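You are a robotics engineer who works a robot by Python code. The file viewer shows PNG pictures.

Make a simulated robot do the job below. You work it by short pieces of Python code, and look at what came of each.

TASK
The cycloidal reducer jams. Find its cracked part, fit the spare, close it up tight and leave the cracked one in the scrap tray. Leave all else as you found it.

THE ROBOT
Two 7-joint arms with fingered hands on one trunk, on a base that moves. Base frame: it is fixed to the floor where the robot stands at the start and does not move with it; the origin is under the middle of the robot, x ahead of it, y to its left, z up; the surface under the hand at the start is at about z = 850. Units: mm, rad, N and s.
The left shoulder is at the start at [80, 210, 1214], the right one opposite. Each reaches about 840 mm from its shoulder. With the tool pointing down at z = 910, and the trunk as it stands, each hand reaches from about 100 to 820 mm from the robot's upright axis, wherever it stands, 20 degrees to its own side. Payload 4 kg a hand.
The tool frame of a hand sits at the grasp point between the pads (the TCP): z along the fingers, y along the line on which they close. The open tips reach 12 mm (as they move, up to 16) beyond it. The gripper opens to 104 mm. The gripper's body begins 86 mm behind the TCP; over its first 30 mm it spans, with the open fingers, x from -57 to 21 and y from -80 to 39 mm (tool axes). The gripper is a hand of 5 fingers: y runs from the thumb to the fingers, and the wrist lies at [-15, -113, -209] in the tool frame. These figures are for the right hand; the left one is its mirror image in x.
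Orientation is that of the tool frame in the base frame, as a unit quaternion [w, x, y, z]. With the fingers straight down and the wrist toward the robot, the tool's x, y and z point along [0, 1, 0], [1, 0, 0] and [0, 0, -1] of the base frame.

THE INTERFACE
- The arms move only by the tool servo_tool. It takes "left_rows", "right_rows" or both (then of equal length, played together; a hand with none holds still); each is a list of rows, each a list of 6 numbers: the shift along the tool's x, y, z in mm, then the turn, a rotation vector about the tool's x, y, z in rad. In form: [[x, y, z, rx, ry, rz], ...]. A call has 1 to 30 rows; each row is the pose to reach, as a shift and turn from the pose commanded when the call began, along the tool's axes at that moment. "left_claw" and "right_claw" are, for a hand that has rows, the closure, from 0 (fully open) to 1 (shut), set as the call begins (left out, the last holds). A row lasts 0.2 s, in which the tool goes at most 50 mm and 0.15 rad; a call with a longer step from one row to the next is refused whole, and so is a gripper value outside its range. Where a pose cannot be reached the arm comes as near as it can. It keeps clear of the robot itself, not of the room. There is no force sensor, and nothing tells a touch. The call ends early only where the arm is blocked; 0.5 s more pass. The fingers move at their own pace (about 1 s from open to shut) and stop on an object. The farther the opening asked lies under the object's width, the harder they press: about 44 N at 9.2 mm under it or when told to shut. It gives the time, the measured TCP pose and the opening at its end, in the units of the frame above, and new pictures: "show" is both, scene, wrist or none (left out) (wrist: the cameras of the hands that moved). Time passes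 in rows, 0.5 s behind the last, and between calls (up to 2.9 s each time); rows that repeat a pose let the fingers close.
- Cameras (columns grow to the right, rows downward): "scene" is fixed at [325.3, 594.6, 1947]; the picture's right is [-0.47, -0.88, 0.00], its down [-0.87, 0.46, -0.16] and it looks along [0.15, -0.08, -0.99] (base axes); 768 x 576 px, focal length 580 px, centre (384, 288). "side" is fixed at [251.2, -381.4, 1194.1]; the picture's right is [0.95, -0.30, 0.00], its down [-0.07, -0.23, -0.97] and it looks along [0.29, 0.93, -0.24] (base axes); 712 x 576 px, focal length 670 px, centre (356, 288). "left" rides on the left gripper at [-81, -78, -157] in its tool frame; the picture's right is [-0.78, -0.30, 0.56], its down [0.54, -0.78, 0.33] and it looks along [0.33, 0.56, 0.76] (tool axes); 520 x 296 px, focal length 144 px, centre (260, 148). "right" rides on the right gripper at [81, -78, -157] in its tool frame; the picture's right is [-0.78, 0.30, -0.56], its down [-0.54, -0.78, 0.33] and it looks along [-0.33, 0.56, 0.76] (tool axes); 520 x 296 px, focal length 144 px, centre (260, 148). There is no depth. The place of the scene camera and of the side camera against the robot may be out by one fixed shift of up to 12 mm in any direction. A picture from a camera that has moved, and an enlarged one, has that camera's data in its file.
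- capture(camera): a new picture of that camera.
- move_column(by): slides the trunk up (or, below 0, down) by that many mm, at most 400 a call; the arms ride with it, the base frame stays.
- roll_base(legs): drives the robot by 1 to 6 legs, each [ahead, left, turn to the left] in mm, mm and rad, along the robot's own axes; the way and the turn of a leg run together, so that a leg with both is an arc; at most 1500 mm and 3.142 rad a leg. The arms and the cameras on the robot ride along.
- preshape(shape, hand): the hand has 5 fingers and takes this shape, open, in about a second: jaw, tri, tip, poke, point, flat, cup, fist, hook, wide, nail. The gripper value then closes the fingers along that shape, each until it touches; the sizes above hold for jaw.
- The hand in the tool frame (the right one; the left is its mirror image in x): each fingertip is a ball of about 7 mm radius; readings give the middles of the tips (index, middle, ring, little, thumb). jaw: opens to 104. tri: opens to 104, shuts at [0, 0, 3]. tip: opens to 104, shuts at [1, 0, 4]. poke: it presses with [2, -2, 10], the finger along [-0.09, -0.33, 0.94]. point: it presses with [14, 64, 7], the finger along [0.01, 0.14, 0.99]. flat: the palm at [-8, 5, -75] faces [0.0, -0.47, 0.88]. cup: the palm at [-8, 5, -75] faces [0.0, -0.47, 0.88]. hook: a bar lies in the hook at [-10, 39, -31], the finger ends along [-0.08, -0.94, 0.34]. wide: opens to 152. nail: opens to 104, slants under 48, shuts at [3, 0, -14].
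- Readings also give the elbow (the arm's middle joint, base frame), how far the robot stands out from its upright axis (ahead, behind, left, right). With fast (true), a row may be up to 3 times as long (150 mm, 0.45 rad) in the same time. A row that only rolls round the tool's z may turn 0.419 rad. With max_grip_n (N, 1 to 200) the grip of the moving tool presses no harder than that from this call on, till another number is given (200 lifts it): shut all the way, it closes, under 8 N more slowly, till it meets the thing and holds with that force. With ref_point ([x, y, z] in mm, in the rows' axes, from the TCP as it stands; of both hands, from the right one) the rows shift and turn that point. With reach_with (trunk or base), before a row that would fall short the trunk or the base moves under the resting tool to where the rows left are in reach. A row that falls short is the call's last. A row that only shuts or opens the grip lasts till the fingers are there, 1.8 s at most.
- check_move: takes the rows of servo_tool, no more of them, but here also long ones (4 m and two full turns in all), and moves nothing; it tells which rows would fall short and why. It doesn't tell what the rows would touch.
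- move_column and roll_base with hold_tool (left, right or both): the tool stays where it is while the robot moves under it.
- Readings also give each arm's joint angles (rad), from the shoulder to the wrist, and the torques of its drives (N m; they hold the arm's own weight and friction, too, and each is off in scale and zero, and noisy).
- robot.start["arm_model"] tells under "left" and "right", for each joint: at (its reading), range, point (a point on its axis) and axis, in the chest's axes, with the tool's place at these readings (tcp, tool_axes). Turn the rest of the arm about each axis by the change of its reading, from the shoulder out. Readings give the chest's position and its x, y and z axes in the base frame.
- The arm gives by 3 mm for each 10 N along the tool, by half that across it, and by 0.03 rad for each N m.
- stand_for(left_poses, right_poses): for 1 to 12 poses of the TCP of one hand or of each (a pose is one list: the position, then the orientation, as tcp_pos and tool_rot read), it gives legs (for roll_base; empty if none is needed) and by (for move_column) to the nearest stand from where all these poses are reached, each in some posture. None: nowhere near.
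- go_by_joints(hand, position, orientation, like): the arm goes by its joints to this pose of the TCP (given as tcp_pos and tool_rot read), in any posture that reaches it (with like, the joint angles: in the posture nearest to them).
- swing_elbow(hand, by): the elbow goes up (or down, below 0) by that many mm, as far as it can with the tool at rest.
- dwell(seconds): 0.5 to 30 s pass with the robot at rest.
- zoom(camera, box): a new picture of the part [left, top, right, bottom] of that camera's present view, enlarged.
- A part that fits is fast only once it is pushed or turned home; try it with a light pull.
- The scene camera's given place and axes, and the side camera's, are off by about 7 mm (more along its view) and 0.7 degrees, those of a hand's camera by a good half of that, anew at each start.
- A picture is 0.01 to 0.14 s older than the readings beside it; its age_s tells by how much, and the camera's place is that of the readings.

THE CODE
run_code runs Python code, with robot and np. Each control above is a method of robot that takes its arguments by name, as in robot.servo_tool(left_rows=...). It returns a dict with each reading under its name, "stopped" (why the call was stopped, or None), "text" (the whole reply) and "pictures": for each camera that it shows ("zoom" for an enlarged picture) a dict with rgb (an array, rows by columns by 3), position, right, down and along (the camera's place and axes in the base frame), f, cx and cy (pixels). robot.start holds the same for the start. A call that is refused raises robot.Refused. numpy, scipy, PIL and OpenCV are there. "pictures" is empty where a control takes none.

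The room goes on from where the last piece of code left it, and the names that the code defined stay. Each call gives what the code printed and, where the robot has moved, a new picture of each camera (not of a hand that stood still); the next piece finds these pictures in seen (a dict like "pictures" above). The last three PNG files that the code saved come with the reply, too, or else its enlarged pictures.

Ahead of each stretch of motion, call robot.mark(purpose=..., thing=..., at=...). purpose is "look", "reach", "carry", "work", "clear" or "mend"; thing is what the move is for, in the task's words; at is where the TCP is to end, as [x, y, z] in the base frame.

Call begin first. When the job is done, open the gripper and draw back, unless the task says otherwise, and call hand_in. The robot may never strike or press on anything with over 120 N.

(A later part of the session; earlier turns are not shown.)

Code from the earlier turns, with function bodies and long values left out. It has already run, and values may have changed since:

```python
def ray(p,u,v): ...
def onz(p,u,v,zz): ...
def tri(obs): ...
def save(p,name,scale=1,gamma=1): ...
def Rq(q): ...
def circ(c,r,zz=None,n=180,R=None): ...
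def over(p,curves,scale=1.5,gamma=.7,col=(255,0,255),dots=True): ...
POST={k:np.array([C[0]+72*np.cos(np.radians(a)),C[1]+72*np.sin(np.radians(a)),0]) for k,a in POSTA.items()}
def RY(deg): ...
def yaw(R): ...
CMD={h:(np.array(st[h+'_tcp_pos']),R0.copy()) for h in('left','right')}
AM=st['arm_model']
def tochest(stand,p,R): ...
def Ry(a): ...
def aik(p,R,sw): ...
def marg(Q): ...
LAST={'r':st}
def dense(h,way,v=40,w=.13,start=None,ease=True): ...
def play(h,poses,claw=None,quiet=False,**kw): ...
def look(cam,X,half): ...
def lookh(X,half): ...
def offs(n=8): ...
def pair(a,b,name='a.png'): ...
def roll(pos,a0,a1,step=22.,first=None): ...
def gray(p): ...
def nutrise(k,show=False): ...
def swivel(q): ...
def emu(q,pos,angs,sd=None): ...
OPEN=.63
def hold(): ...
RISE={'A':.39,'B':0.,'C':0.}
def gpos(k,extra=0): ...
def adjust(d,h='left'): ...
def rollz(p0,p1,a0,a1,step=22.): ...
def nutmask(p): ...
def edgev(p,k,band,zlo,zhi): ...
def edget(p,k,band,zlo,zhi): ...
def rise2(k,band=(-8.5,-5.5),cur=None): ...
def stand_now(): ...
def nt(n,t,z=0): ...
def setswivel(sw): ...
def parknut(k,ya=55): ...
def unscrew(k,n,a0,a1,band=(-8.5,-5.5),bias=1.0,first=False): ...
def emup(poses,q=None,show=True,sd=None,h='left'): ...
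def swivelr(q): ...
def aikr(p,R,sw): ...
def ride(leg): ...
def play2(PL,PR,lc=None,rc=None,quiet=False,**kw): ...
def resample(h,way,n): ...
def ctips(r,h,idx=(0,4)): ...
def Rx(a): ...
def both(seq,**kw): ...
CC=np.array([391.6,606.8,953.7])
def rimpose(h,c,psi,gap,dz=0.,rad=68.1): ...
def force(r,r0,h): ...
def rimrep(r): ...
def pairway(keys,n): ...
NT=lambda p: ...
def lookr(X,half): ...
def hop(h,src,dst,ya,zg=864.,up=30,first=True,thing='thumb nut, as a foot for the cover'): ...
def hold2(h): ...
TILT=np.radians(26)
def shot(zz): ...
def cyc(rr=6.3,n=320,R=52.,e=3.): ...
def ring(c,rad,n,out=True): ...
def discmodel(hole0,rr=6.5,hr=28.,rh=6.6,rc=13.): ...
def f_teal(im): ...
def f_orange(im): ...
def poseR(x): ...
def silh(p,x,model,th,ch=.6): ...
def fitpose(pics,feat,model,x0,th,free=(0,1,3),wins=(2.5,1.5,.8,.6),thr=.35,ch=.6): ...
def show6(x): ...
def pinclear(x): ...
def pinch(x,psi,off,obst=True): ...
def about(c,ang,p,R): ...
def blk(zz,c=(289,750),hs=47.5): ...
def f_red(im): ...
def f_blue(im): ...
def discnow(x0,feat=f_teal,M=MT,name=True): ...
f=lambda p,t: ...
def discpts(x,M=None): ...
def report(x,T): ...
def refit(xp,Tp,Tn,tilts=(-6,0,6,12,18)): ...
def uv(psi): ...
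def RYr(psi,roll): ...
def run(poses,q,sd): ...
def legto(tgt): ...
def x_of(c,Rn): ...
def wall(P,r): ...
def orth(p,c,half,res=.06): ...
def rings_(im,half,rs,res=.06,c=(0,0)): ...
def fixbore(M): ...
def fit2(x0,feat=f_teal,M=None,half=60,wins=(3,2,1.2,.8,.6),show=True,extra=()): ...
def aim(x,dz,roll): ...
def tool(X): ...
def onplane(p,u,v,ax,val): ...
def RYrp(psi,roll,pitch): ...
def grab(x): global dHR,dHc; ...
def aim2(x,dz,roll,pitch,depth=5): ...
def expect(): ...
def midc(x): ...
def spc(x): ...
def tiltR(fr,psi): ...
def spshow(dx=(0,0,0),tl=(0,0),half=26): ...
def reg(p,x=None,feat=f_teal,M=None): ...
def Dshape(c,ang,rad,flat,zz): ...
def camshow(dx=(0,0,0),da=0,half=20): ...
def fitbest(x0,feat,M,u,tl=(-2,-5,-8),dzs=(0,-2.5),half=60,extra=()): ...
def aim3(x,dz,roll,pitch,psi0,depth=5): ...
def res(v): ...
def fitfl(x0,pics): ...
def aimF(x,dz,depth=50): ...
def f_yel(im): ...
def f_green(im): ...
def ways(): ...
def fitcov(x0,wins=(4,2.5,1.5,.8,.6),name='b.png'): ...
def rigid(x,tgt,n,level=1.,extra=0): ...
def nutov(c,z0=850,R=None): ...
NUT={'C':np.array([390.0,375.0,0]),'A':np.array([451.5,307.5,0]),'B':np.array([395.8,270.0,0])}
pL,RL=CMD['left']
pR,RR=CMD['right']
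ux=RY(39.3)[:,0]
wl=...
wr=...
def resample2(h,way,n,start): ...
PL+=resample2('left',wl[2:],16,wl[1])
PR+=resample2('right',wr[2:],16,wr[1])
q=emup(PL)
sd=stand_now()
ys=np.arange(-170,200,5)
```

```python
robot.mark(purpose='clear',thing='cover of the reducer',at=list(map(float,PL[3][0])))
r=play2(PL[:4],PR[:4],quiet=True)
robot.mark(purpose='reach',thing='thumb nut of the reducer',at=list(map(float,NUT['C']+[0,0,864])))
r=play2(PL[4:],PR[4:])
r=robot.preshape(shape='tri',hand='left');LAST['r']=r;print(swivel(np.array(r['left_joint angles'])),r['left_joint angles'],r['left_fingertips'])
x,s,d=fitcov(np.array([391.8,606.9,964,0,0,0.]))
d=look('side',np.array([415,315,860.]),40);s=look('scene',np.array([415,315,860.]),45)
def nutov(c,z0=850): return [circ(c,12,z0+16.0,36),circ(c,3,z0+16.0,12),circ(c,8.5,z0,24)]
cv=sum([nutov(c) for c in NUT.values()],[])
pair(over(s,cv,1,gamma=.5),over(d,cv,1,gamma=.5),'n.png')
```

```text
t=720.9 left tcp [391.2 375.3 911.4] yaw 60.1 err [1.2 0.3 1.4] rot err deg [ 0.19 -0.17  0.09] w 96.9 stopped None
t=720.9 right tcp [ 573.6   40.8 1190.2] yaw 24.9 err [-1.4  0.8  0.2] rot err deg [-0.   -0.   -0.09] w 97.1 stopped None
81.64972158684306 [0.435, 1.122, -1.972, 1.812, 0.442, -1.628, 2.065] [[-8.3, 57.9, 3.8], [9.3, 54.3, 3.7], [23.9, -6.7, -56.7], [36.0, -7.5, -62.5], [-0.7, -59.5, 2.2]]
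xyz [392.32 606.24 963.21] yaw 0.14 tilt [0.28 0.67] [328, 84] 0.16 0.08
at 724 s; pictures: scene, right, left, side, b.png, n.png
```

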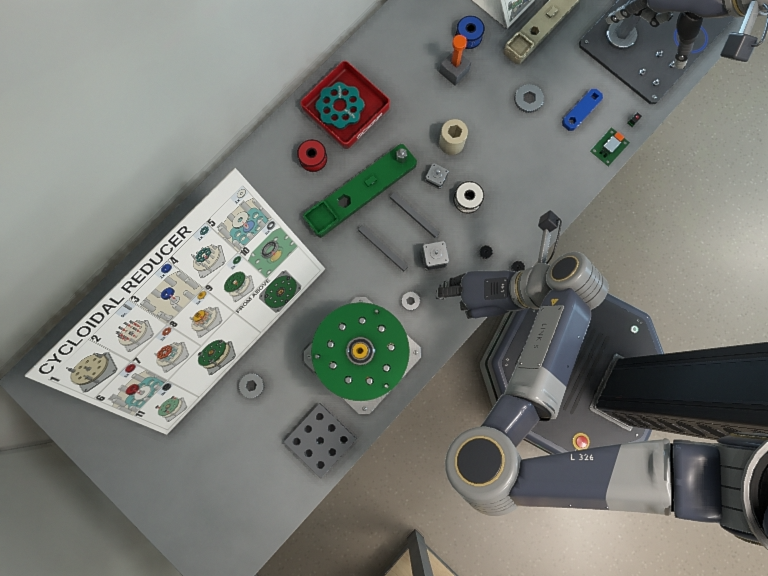

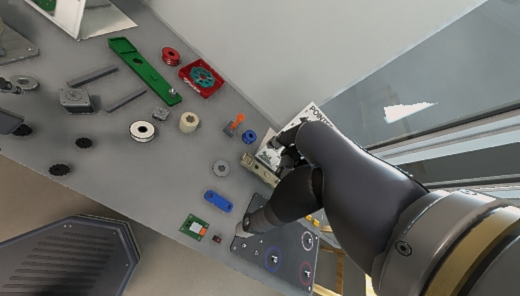

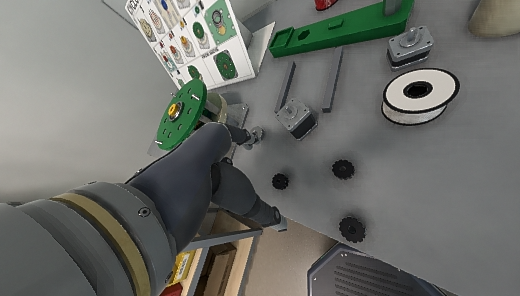

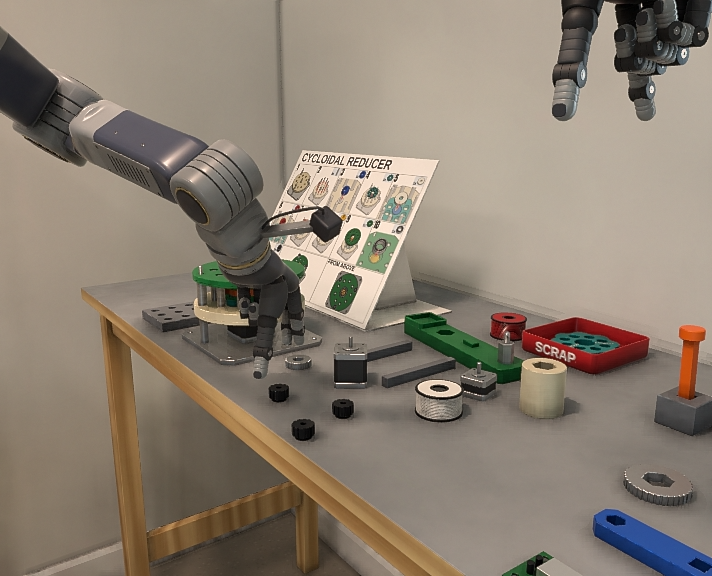

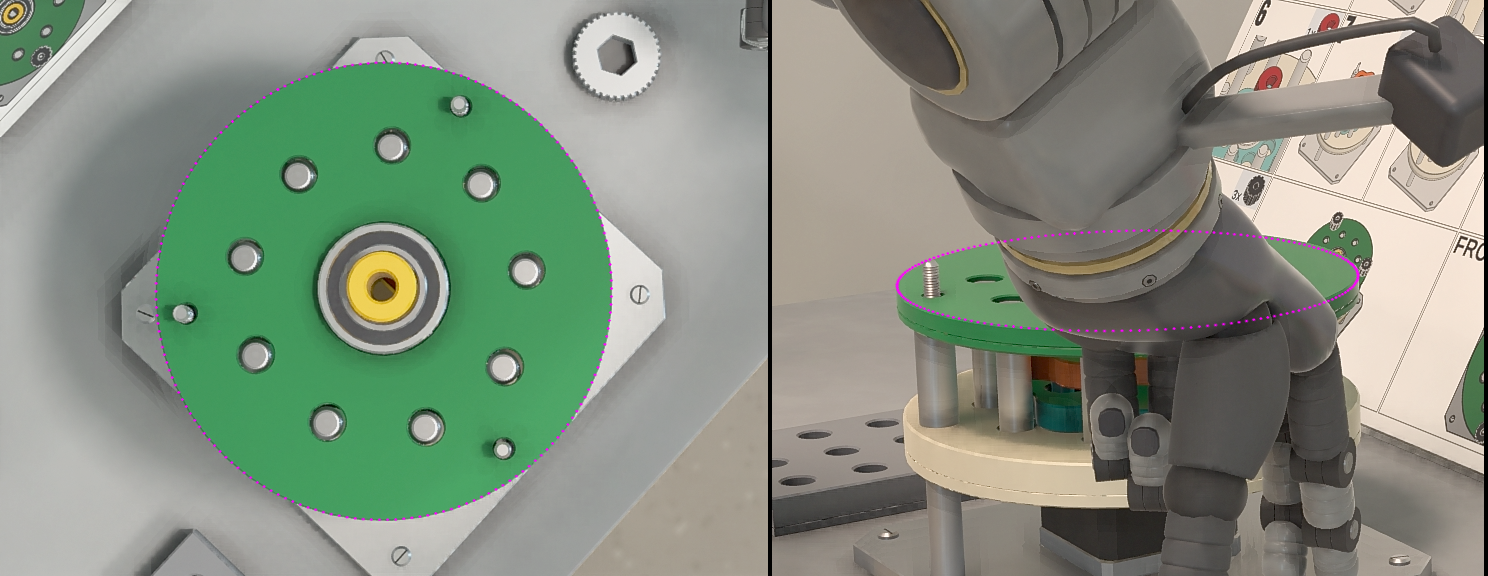

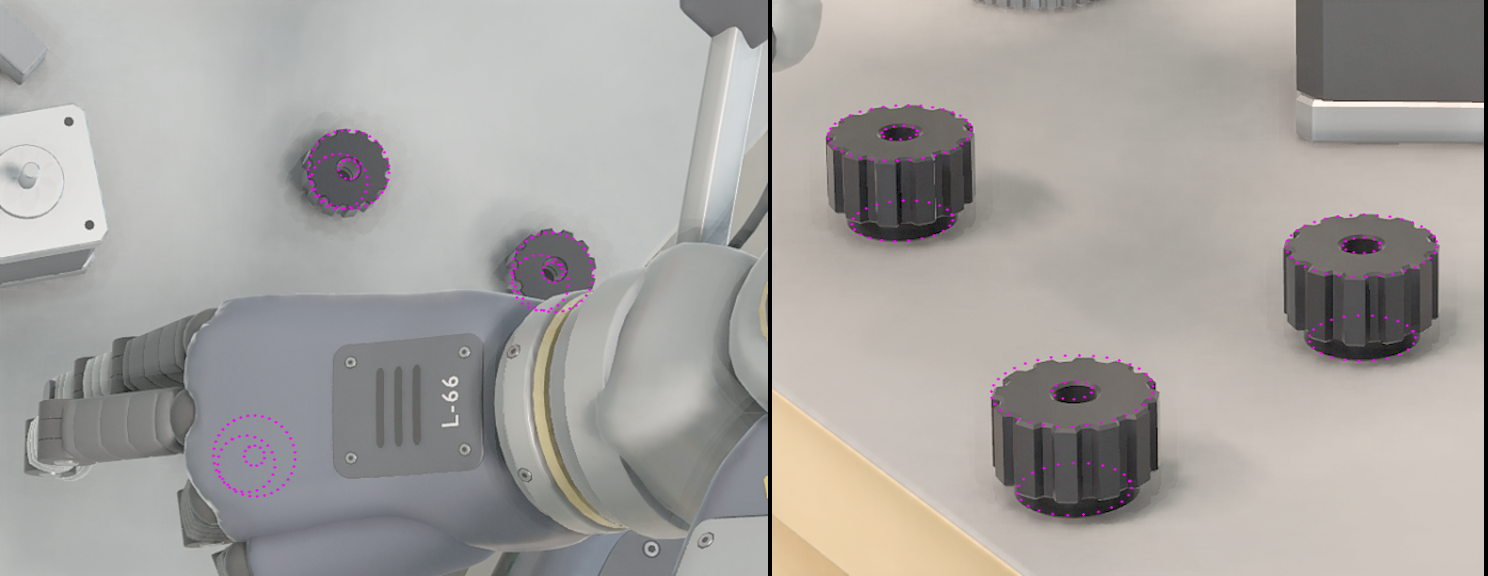

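```python
RNG={'A':(97,-100),'B':(97,-90),'C':(150,-50)}
def carryway(k,ya,start):
    n=NUT[k];p=POST[k];u=(p-n)/np.linalg.norm(p-n);a0=RNG[k][0]
    mid=n+u*((470-n[1])/u[1])
    return dense('left',[(n+[0,0,885],RY(ya)),(n+u*18+[0,0,925],RY(ya+2)),(mid+[0,0,1005],RY(ya+.3*(a0-ya))),(p-u*12+[0,0,1006],RY(a0-3)),(p+[0,0,999],RY(a0)),(p+[0,0,992.5],RY(a0))],v=[12,30,40,36,14,6],w=.14,start=start)
k='C';ya=60
w1=dense('left',[(NUT[k]+[0,0,880],RY(ya)),(NUT[k]+[0,0,864],RY(ya))],v=[14,8]);q=emup(w1)
w2=carryway(k,ya,w1[-1]);emup(w2,q)
r=play('left',w1,claw=OPEN)
d=look('side',NUT[k]+[0,0,864],26);h=lookh(NUT[k]+[0,0,864],24)
pair(over(d,nutov(NUT[k]),1,gamma=.6),over(h,nutov(NUT[k]),1.5,gamma=.6),'n.png');print(r['left_fingertips'])
```

```text
left rows 6 ok True min margin 0.41 (j6 row 0) min|q6| 1.52 end [ 0.44  1.05 -2.06  1.7   0.37 -1.52  2.1 ] sw 82 elbow [ 162.  523. 1165.]
left rows 17 ok True min margin 0.06 (j6 row 10) min|q6| 1.53 end [ 0.23  1.35 -1.4   0.43  0.81 -1.84  2.21] sw 77 elbow [ 224.  513. 1236.]
t=727.4 left tcp [391.3 374.5 864.3] yaw 60.1 err [ 1.3 -0.5  0.3] rot err deg [ 0.19 -0.17  0.09] w 32.3 stopped None
[[-8.5, 22.8, 4.4], [8.9, 22.5, 2.7], [23.9, -6.7, -56.7], [36.0, -7.5, -62.5], [0.0, -20.0, 2.2]]
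at 728 s; pictures: scene, left, side, n.png
```

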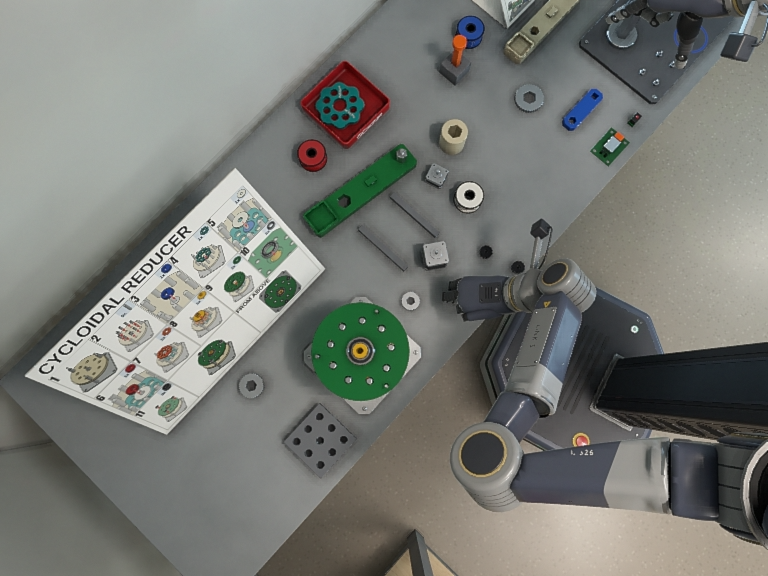

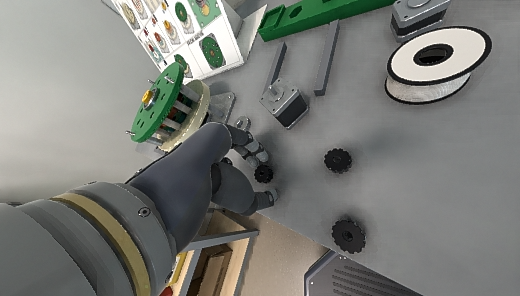

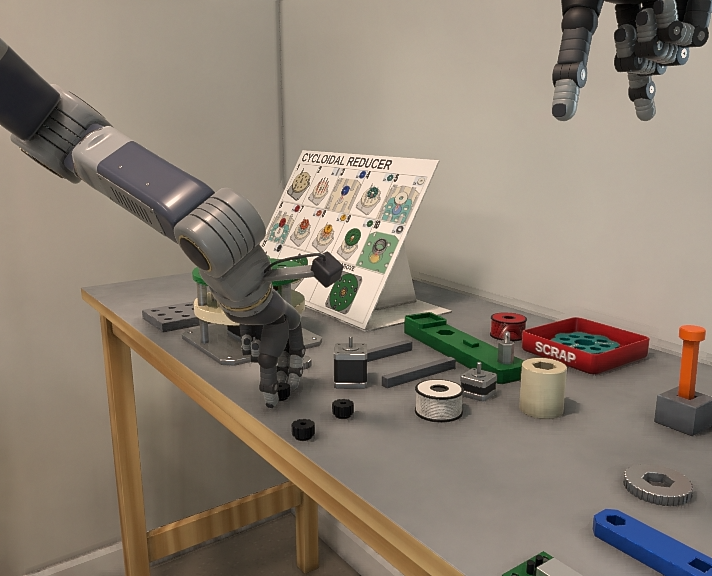

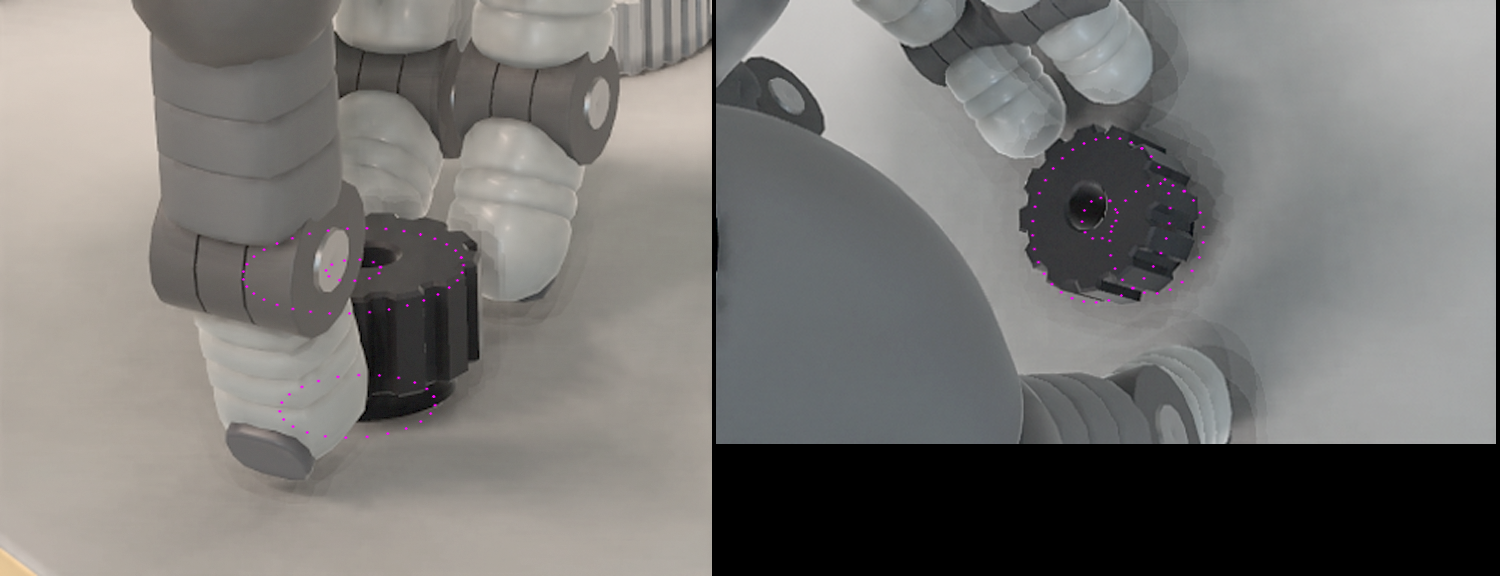

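```python
r=play('left',hold2('left'),claw=1,max_grip_n=12);print(r['left_fingertips'])
assert r['left_width']>15
robot.mark(purpose='carry',thing='thumb nut of the reducer',at=list(map(float,POST[k]+[0,0,982])))
r=play('left',w2);print(r['left_fingertips'],r['left_joint angles'],swivel(np.array(r['left_joint angles'])))
def nutview(k,z0,c=None,name='n.png'):
    c=POST[k] if c is None else c
    d=look('side',POST[k]+[0,0,z0+2],26);h=lookh(POST[k]+[0,0,z0+4],24)
    cv=nutov(c,z0)+[circ(POST[k],2.5,975,10)]
    pair(over(d,cv,1,gamma=.6),over(h,cv,1.5,gamma=.6),name);return d,h
d,h=nutview(k,978.5)
```

```text
t=731.3 left tcp [391.3 374.6 864.4] yaw 60.1 err [ 1.3 -0.4  0.4] rot err deg [ 0.19 -0.17  0.09] w 17.3 stopped None
[[-9.4, 15.0, 3.0], [8.7, 16.6, 4.0], [25.0, -7.1, -59.5], [34.9, -8.4, -66.5], [0.3, -14.8, 2.9]]
t=735.2 left tcp [417.4 674.  992.1] yaw 150.1 err [-0.34  0.03 -0.4 ] rot err deg [ 0.17 -0.3   0.1 ] w 17.3 stopped None
[[-9.4, 15.0, 3.0], [8.7, 16.6, 4.0], [24.8, -4.6, -65.1], [36.8, -5.4, -70.2], [0.3, -14.8, 2.9]] [0.251, 1.388, -1.564, 0.476, 0.984, -1.826, 2.255] 87.25275844004763
at 736 s; pictures: scene, left, side, n.png
```

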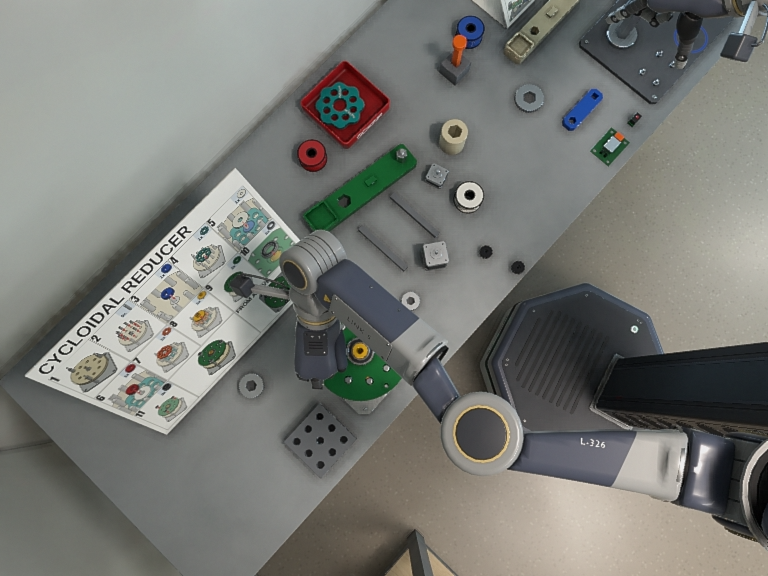

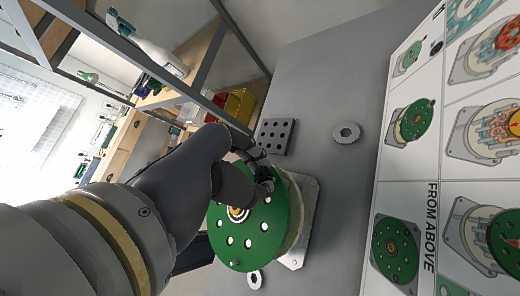

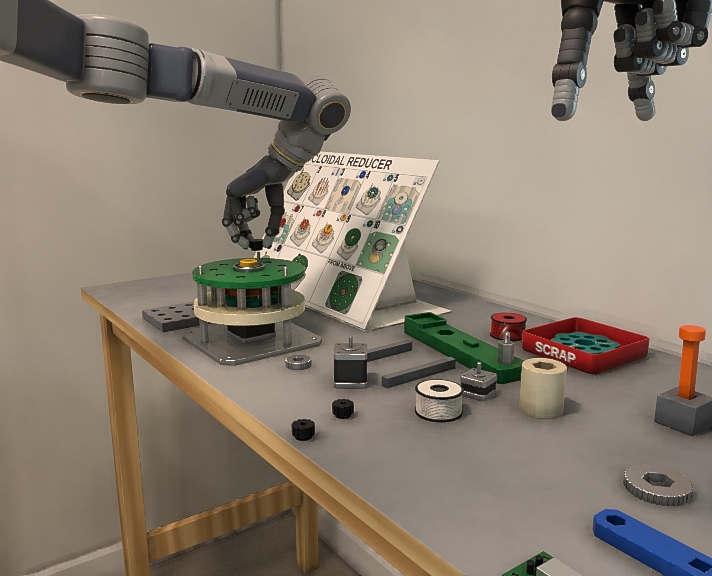

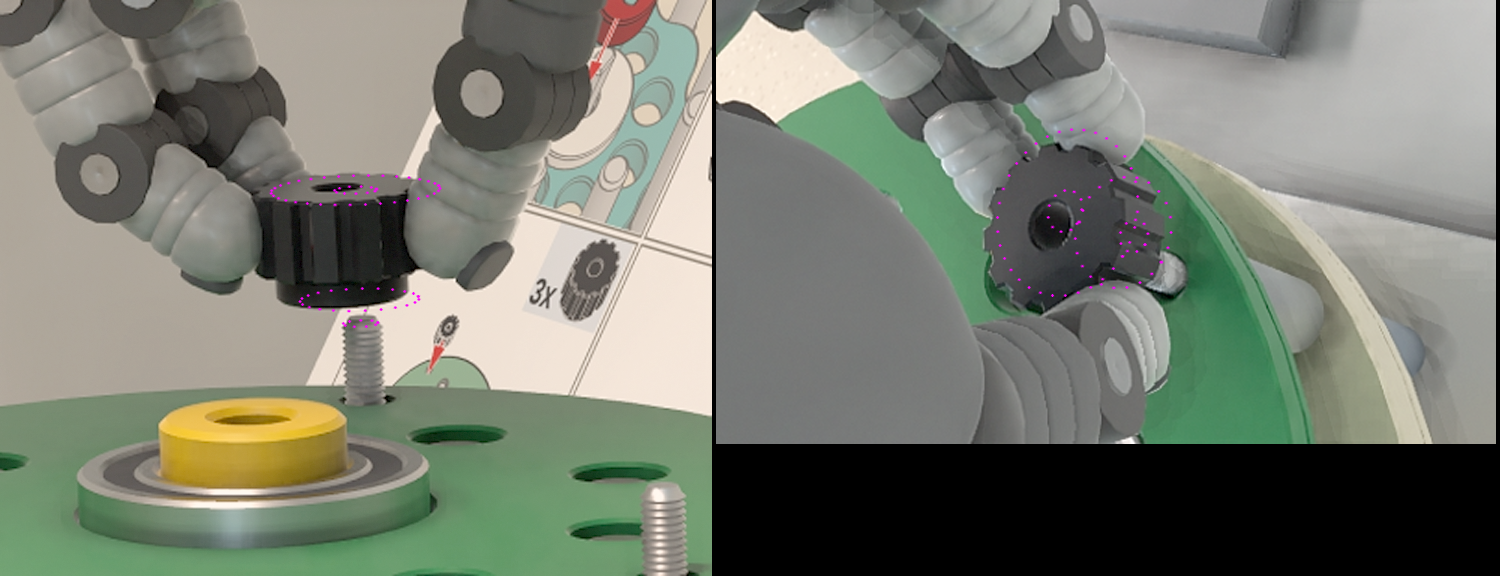

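```python
h=lookh(POST[k]+[0,0,980],16);d=look('side',POST[k]+[0,0,980],20)
save(over(h,[circ(POST[k],3,z,16) for z in(963.7,970,976)]+[circ(POST[k],3.9,963.7,20)]+[circ(CC,82.6,963.7,300)],2.2,gamma=.45),'h.png');save(over(d,[circ(POST[k],3,z,16) for z in(963.7,970,976)],1.2,gamma=.45),'d.png')
```

```text
at 738 s; pictures: h.png, d.png
```

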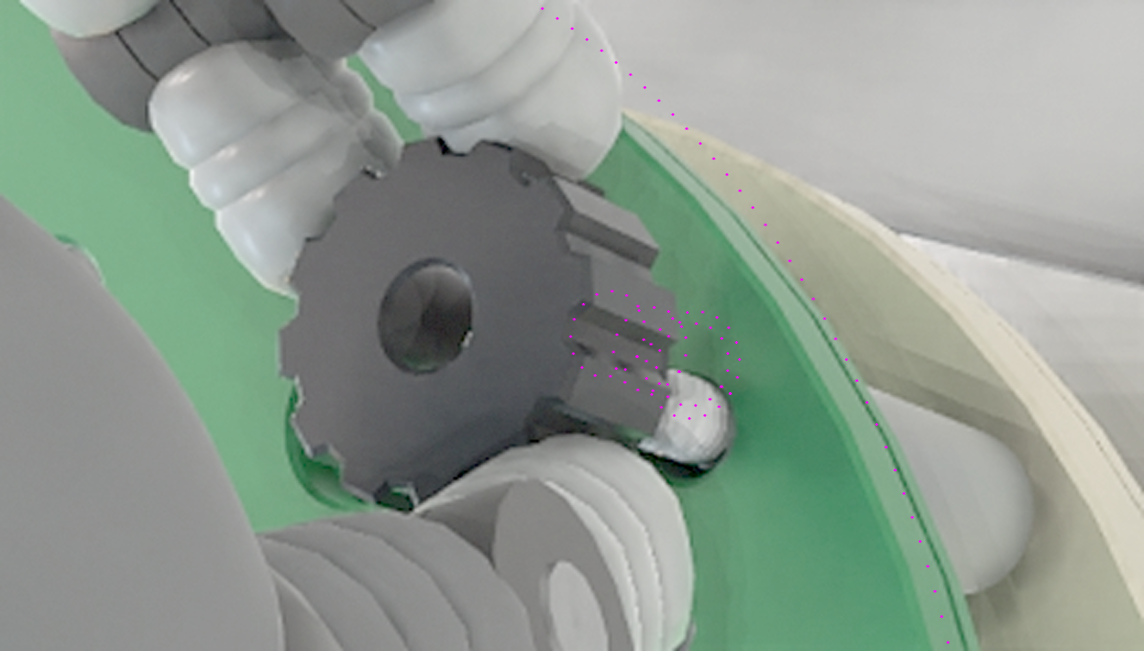

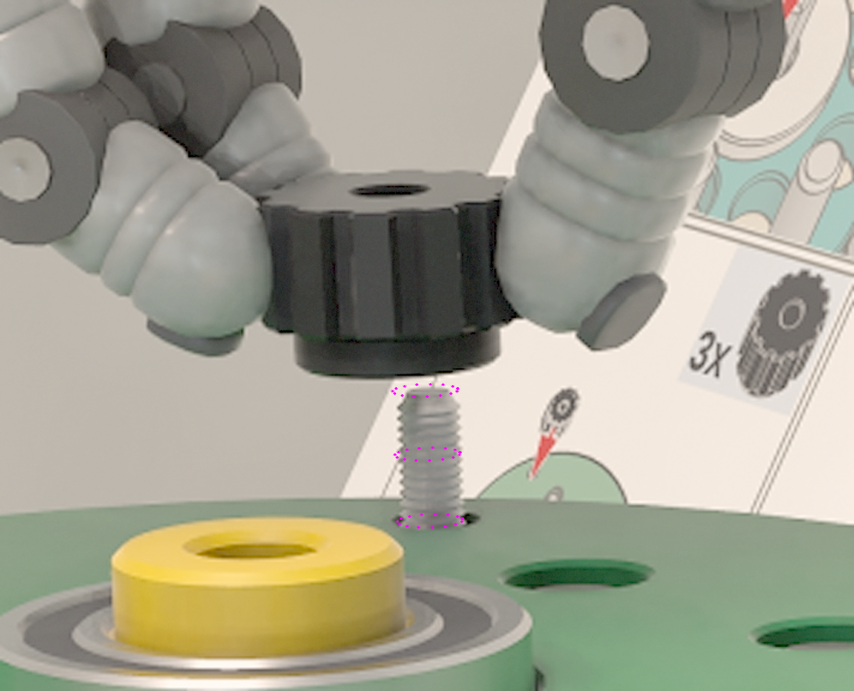

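```python
Xn,e=tri([(h,426/2.2,316/2.2),(d,391/1.2,189/1.2)]);Xs,e2=tri([(h,684/2.2,419/2.2),(d,432/1.2,520/1.2)])
print(Xn,e,Xs,e2,POST[k])
print('hand only',onz(h,426/2.2,316/2.2,994.3),onz(h,684/2.2,419/2.2,963.7))
pH,RH=CMD['left'];print('nut in tool',RH.T@(Xn-pH));print(h['position'],ray(h,426/2.2,316/2.2),ray(h,684/2.2,419/2.2))
```

```text
[415.68 670.82 994.97] [np.float64(1.0544862276852365), np.float64(1.0544862276850737)] [418.39 670.63 963.92] [np.float64(1.1150874154930126), np.float64(1.1150874154930004)] [417.74 673.97   0.  ]
hand only [416.47 670.57 994.3 ] [419.52 670.42 963.7 ]
nut in tool [ 3.75  0.21 -2.47]
[ 525.84  703.06 1153.32] [-0.56 -0.17 -0.81] [-0.48 -0.15 -0.86]
at 738 s; pictures: none, as the robot has not moved
```

```python
NIT=np.array([-.5,1.8,0]);AOF={'C':np.array([1.5,1.0,0]),'A':np.array([1.5,1.0,0]),'B':np.array([1.5,1.0,0])}
def npose(k,a,z): R=RY(a);return (POST[k]+AOF[k]-R@NIT+[0,0,z],R)
print(npose(k,150,992)[0]-POST[k]);r0=LAST['r']
r=play('left',[npose(k,150,z) for z in(992,991.5,989.5,987,984.5,982.5,981.3)]);print(r['left_fingertips'],force(r,r0,'left'))
d,h=nutview(k,967.8)
RISE[k]=3.5;print(rise2(k)[:2])
```

```text
[  2.81  -0.33 992.  ]
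t=741.9 left tcp [420.5 673.6 980.6] yaw 150.1 err [-0.05 -0.03 -0.7 ] rot err deg [ 0.27 -0.24  0.1 ] w 16.2 stopped None
[[-8.2, 15.2, 4.3], [8.7, 16.6, 4.0], [24.8, -4.6, -65.1], [36.8, -5.4, -70.2], [0.4, -16.0, 2.6]] [-0.82 -2.35  1.14]
(4.11, 2.9)
at 743 s; pictures: scene, left, side, n.png
```

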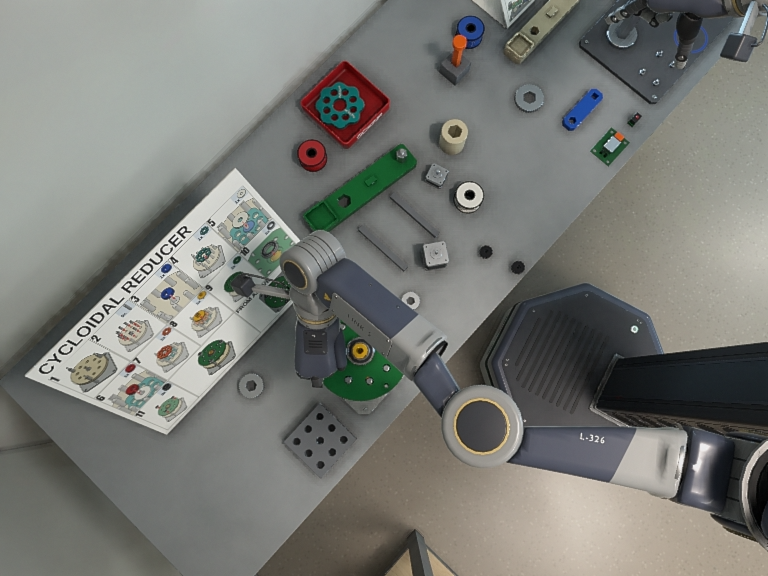

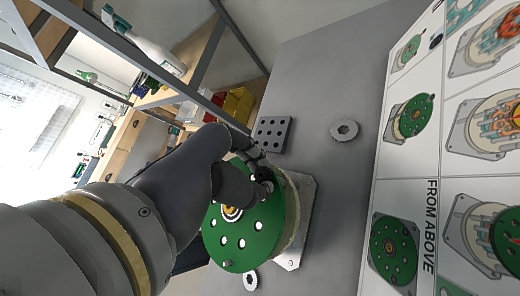

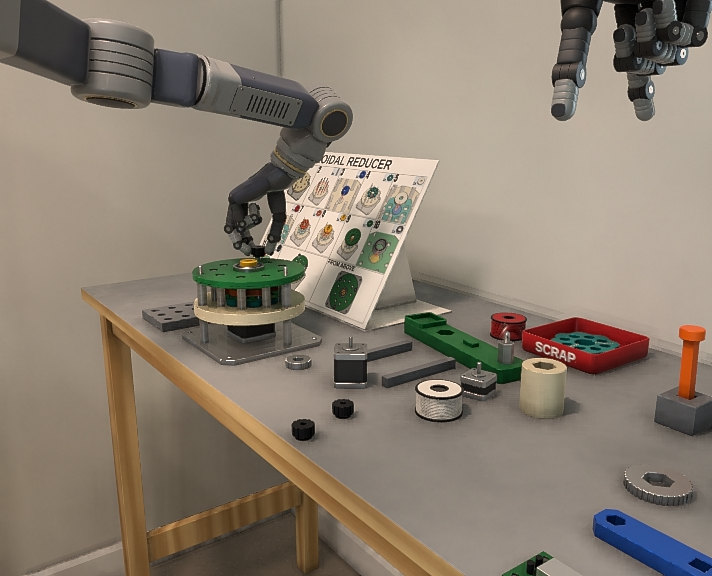

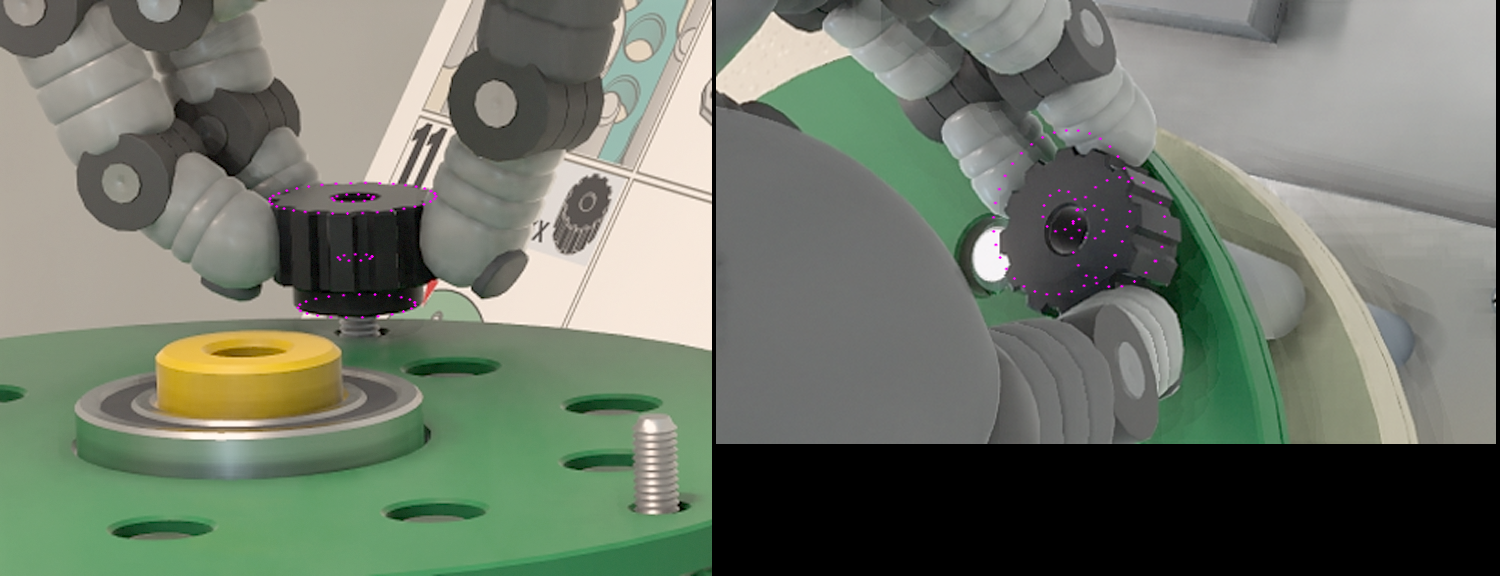

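```python
def nroll(k,a0,a1,z0,z1,step=21.):
    n=int(np.ceil(abs(a1-a0)/step))+1;w=np.r_[.5,np.ones(n-2),.5] if n>2 else np.ones(n);s=np.cumsum(w)/w.sum()
    return [npose(k,a0+(a1-a0)*t,z0+(z1-z0)*t) for t in s]
def nrep(k,r,exp):
    RISE[k]=exp-.6;m,e,cur=rise2(k);RISE[k]=exp;q=np.array(r['left_joint angles'])
    R=Rq(r['left_tool_rot']);print(f"t={r['t']} rise {m} (exp {exp:.2f}, edge {e}) sw {swivel(q):.0f} marg {marg(q):.2f} w {r['left_width']} yawerr {yaw(R)-yaw(CMD['left'][1]):.2f} err",np.array(r['left_tcp_pos'])-CMD['left'][0],'tq',r['left_joint torques'][4:],np.array(r['left_fingertips'])[[0,1,4],:2].ravel())
    return m,cur
robot.mark(purpose='work',thing='thumb nut of the reducer',at=list(map(float,POST[k]+[0,0,977.5])))
a0,a1=RNG[k];w=nroll(k,a0,a1,980.6,979.8);emup(w)
r=play('left',w,quiet=True);m,cur=nrep(k,r,4.11-(a0-a1)/360)
d,h=nutview(k,963.7+RISE[k])
```

```text
left rows 11 ok True min margin 0.19 (j4 row 10) min|q6| 0.65 end [ 0.52  1.36 -1.47  0.22  2.07 -1.53 -1.82] sw 83 elbow [ 152.  560. 1241.]
t=746.2 rise 3.79 (exp 3.55, edge 1.2) sw 77 marg 0.24 w 16.3 yawerr -0.01 err [-0.56 -1.97  1.3 ] tq [0.17, 1.1, -0.37] [ -7.5  15.6   9.   15.8  -0.7 -16. ]
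at 747 s; pictures: scene, left, side, n.png
```

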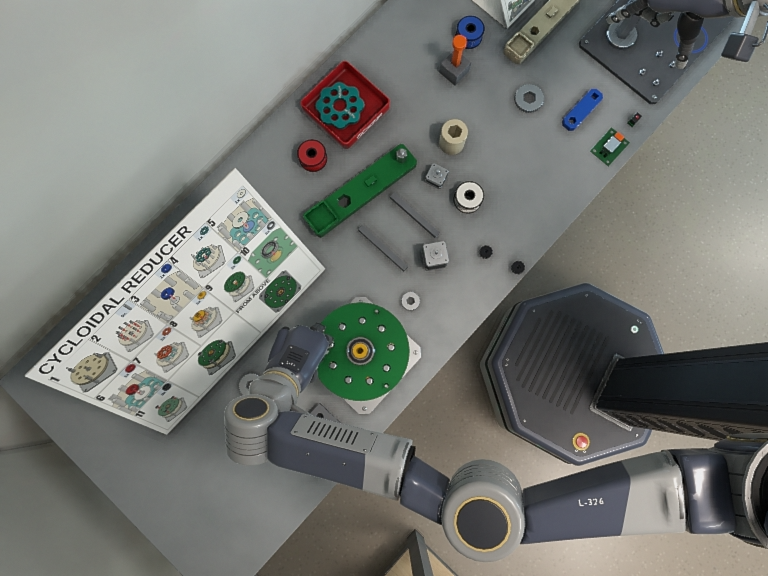

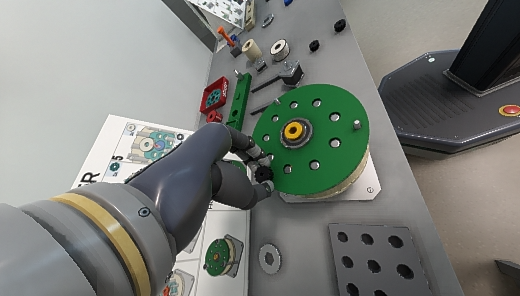

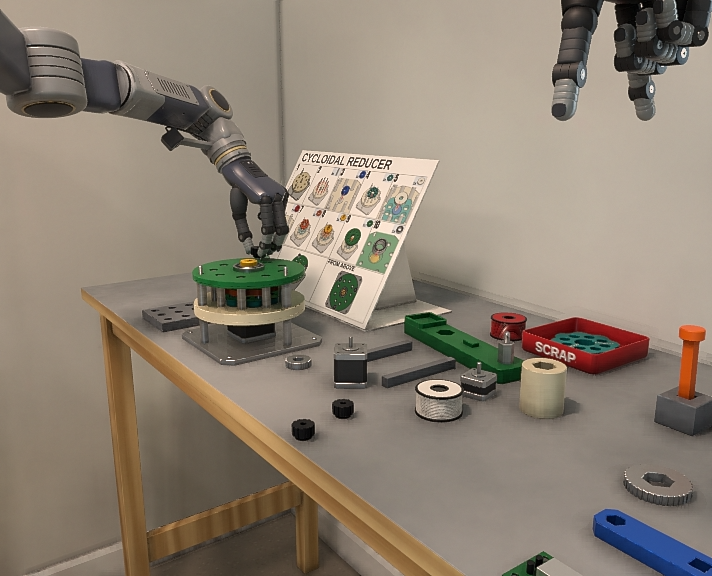

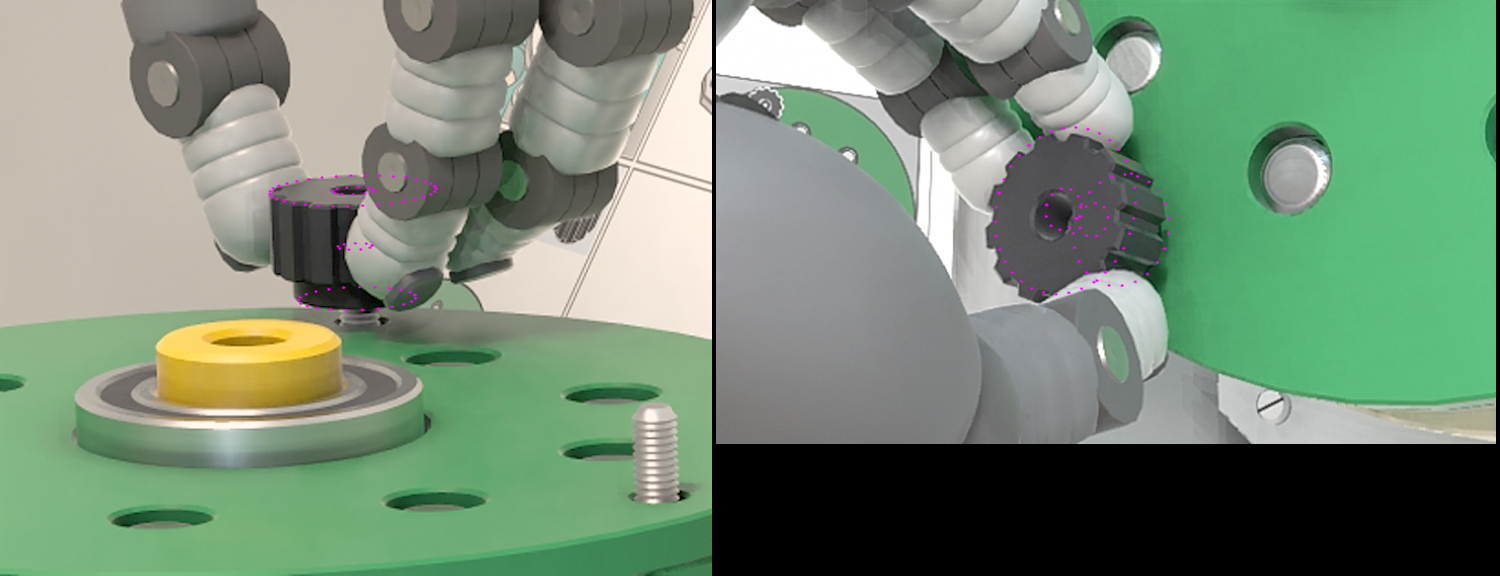

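```python
OPEN=.61
def strokes(k,n,grip=14,stopat=.3):
    a0,a1=RNG[k];e=(a0-a1)/360
    for i in range(n):
        a=yaw(CMD['left'][1]);zc=CMD['left'][0][2];zg=977.3+RISE[k]
        if a>a0+1:a-=360
        play('left',hold2('left')+nroll(k,a,a0,zc,zg),claw=OPEN,quiet=True)
        r=play('left',hold2('left')+nroll(k,a0,a1,zg,zg-e-.4),claw=1,max_grip_n=grip,quiet=True)
        m,cur=nrep(k,r,RISE[k]-e);q=np.array(r['left_joint angles'])
        if abs(m-RISE[k])>.6 or marg(q)<.03 or swivel(q)>100 or r['left_width']<10 or RISE[k]-e<stopat: break
    return r
r=strokes(k,2);d,h=nutview(k,963.7+RISE[k])
```

```text
t=757.2 rise 3.05 (exp 3.00, edge 2.1) sw 75 marg 0.27 w 17.2 yawerr 0.13 err [-0.56 -1.27  0.3 ] tq [0.15, 0.61, -0.37] [ -8.8  16.2   7.5  16.9  -0.7 -14.5]
t=765.5 rise 2.69 (exp 2.44, edge 1.2) sw 70 marg 0.27 w 15.6 yawerr -0.02 err [ 0.54 -0.67  0.96] tq [-0.49, 0.73, -0.31] [ -9.4  15.3   8.8  13.4  -2.2 -15.4]
at 766 s; pictures: scene, side, n.png
```

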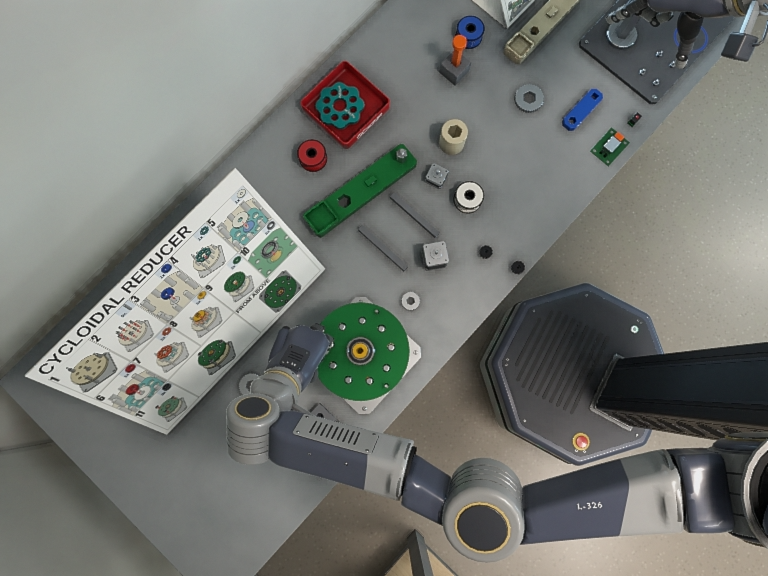

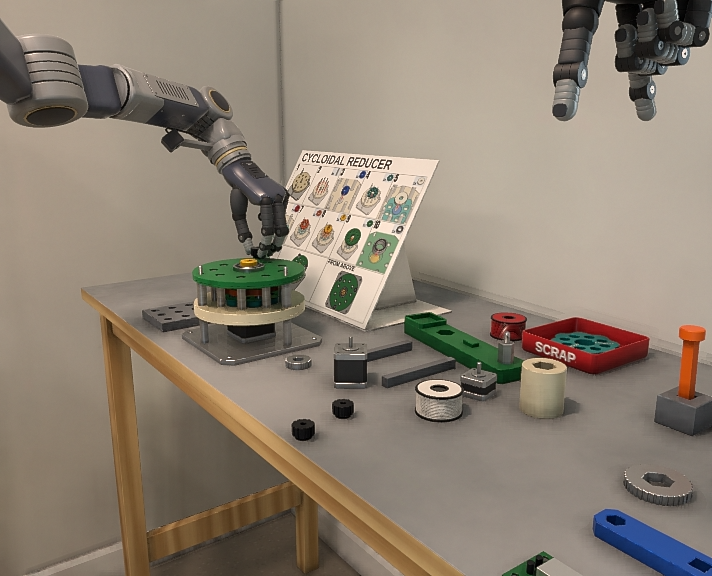

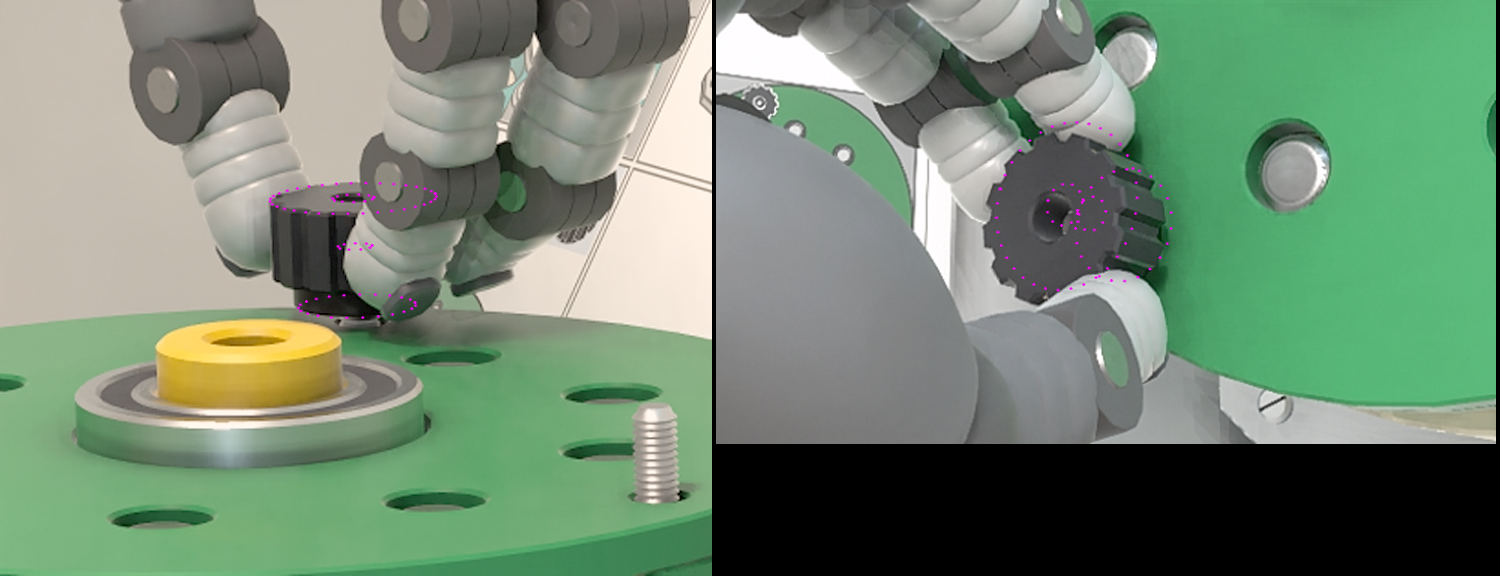

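```python
def strokes(k,n,grip=14,stopat=.15):
    a0,a1=RNG[k];e=(a0-a1)/360
    for i in range(n):
        a=yaw(CMD['left'][1]);zc=CMD['left'][0][2];zg=977.8+RISE[k]
        if a>a0+1:a-=360
        play('left',hold2('left')+nroll(k,a,a0,zc,zg),claw=OPEN,quiet=True)
        r=play('left',hold2('left')+nroll(k,a0,a1,zg,zg-e-.2),claw=1,max_grip_n=grip,quiet=True)
        m,cur=nrep(k,r,RISE[k]-e);q=np.array(r['left_joint angles'])
        if abs(m-RISE[k])>.6 or marg(q)<.03 or swivel(q)>100 or r['left_width']<10 or RISE[k]-e<stopat: break
    return r
r=strokes(k,4);d,h=nutview(k,963.7+RISE[k])
```

```text
t=775.9 rise 2.01 (exp 1.89, edge 1.9) sw 68 marg 0.26 w 16.4 yawerr -0.01 err [ 0.24 -1.57  0.41] tq [-0.16, 0.99, -0.49] [ -9.1  15.    8.3  16.   -0.5 -16. ]
t=784.0 rise 1.11 (exp 1.33, edge 1.0) sw 62 marg 0.25 w 18.0 yawerr -0.01 err [ 0.24 -0.97 -1.53] tq [-0.03, 0.61, -0.4] [-10.1  15.4   8.9  15.   -0.7 -14.6]
t=792.3 rise 0.99 (exp 0.78, edge 1.6) sw 55 marg 0.26 w 15.5 yawerr -0.12 err [-0.46 -2.77  0.42] tq [-0.05, 0.36, -0.3] [-10.6  15.7   7.6  16.2  -0.8 -15.7]
t=800.3 rise 0.21 (exp 0.22, edge 1.3) sw 54 marg 0.26 w 17.8 yawerr -0.12 err [-0.26 -0.67 -1.12] tq [0.15, 0.46, -0.39] [ -9.2  16.4  10.   16.3  -1.  -14.6]
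at 801 s; pictures: scene, side, n.png
```

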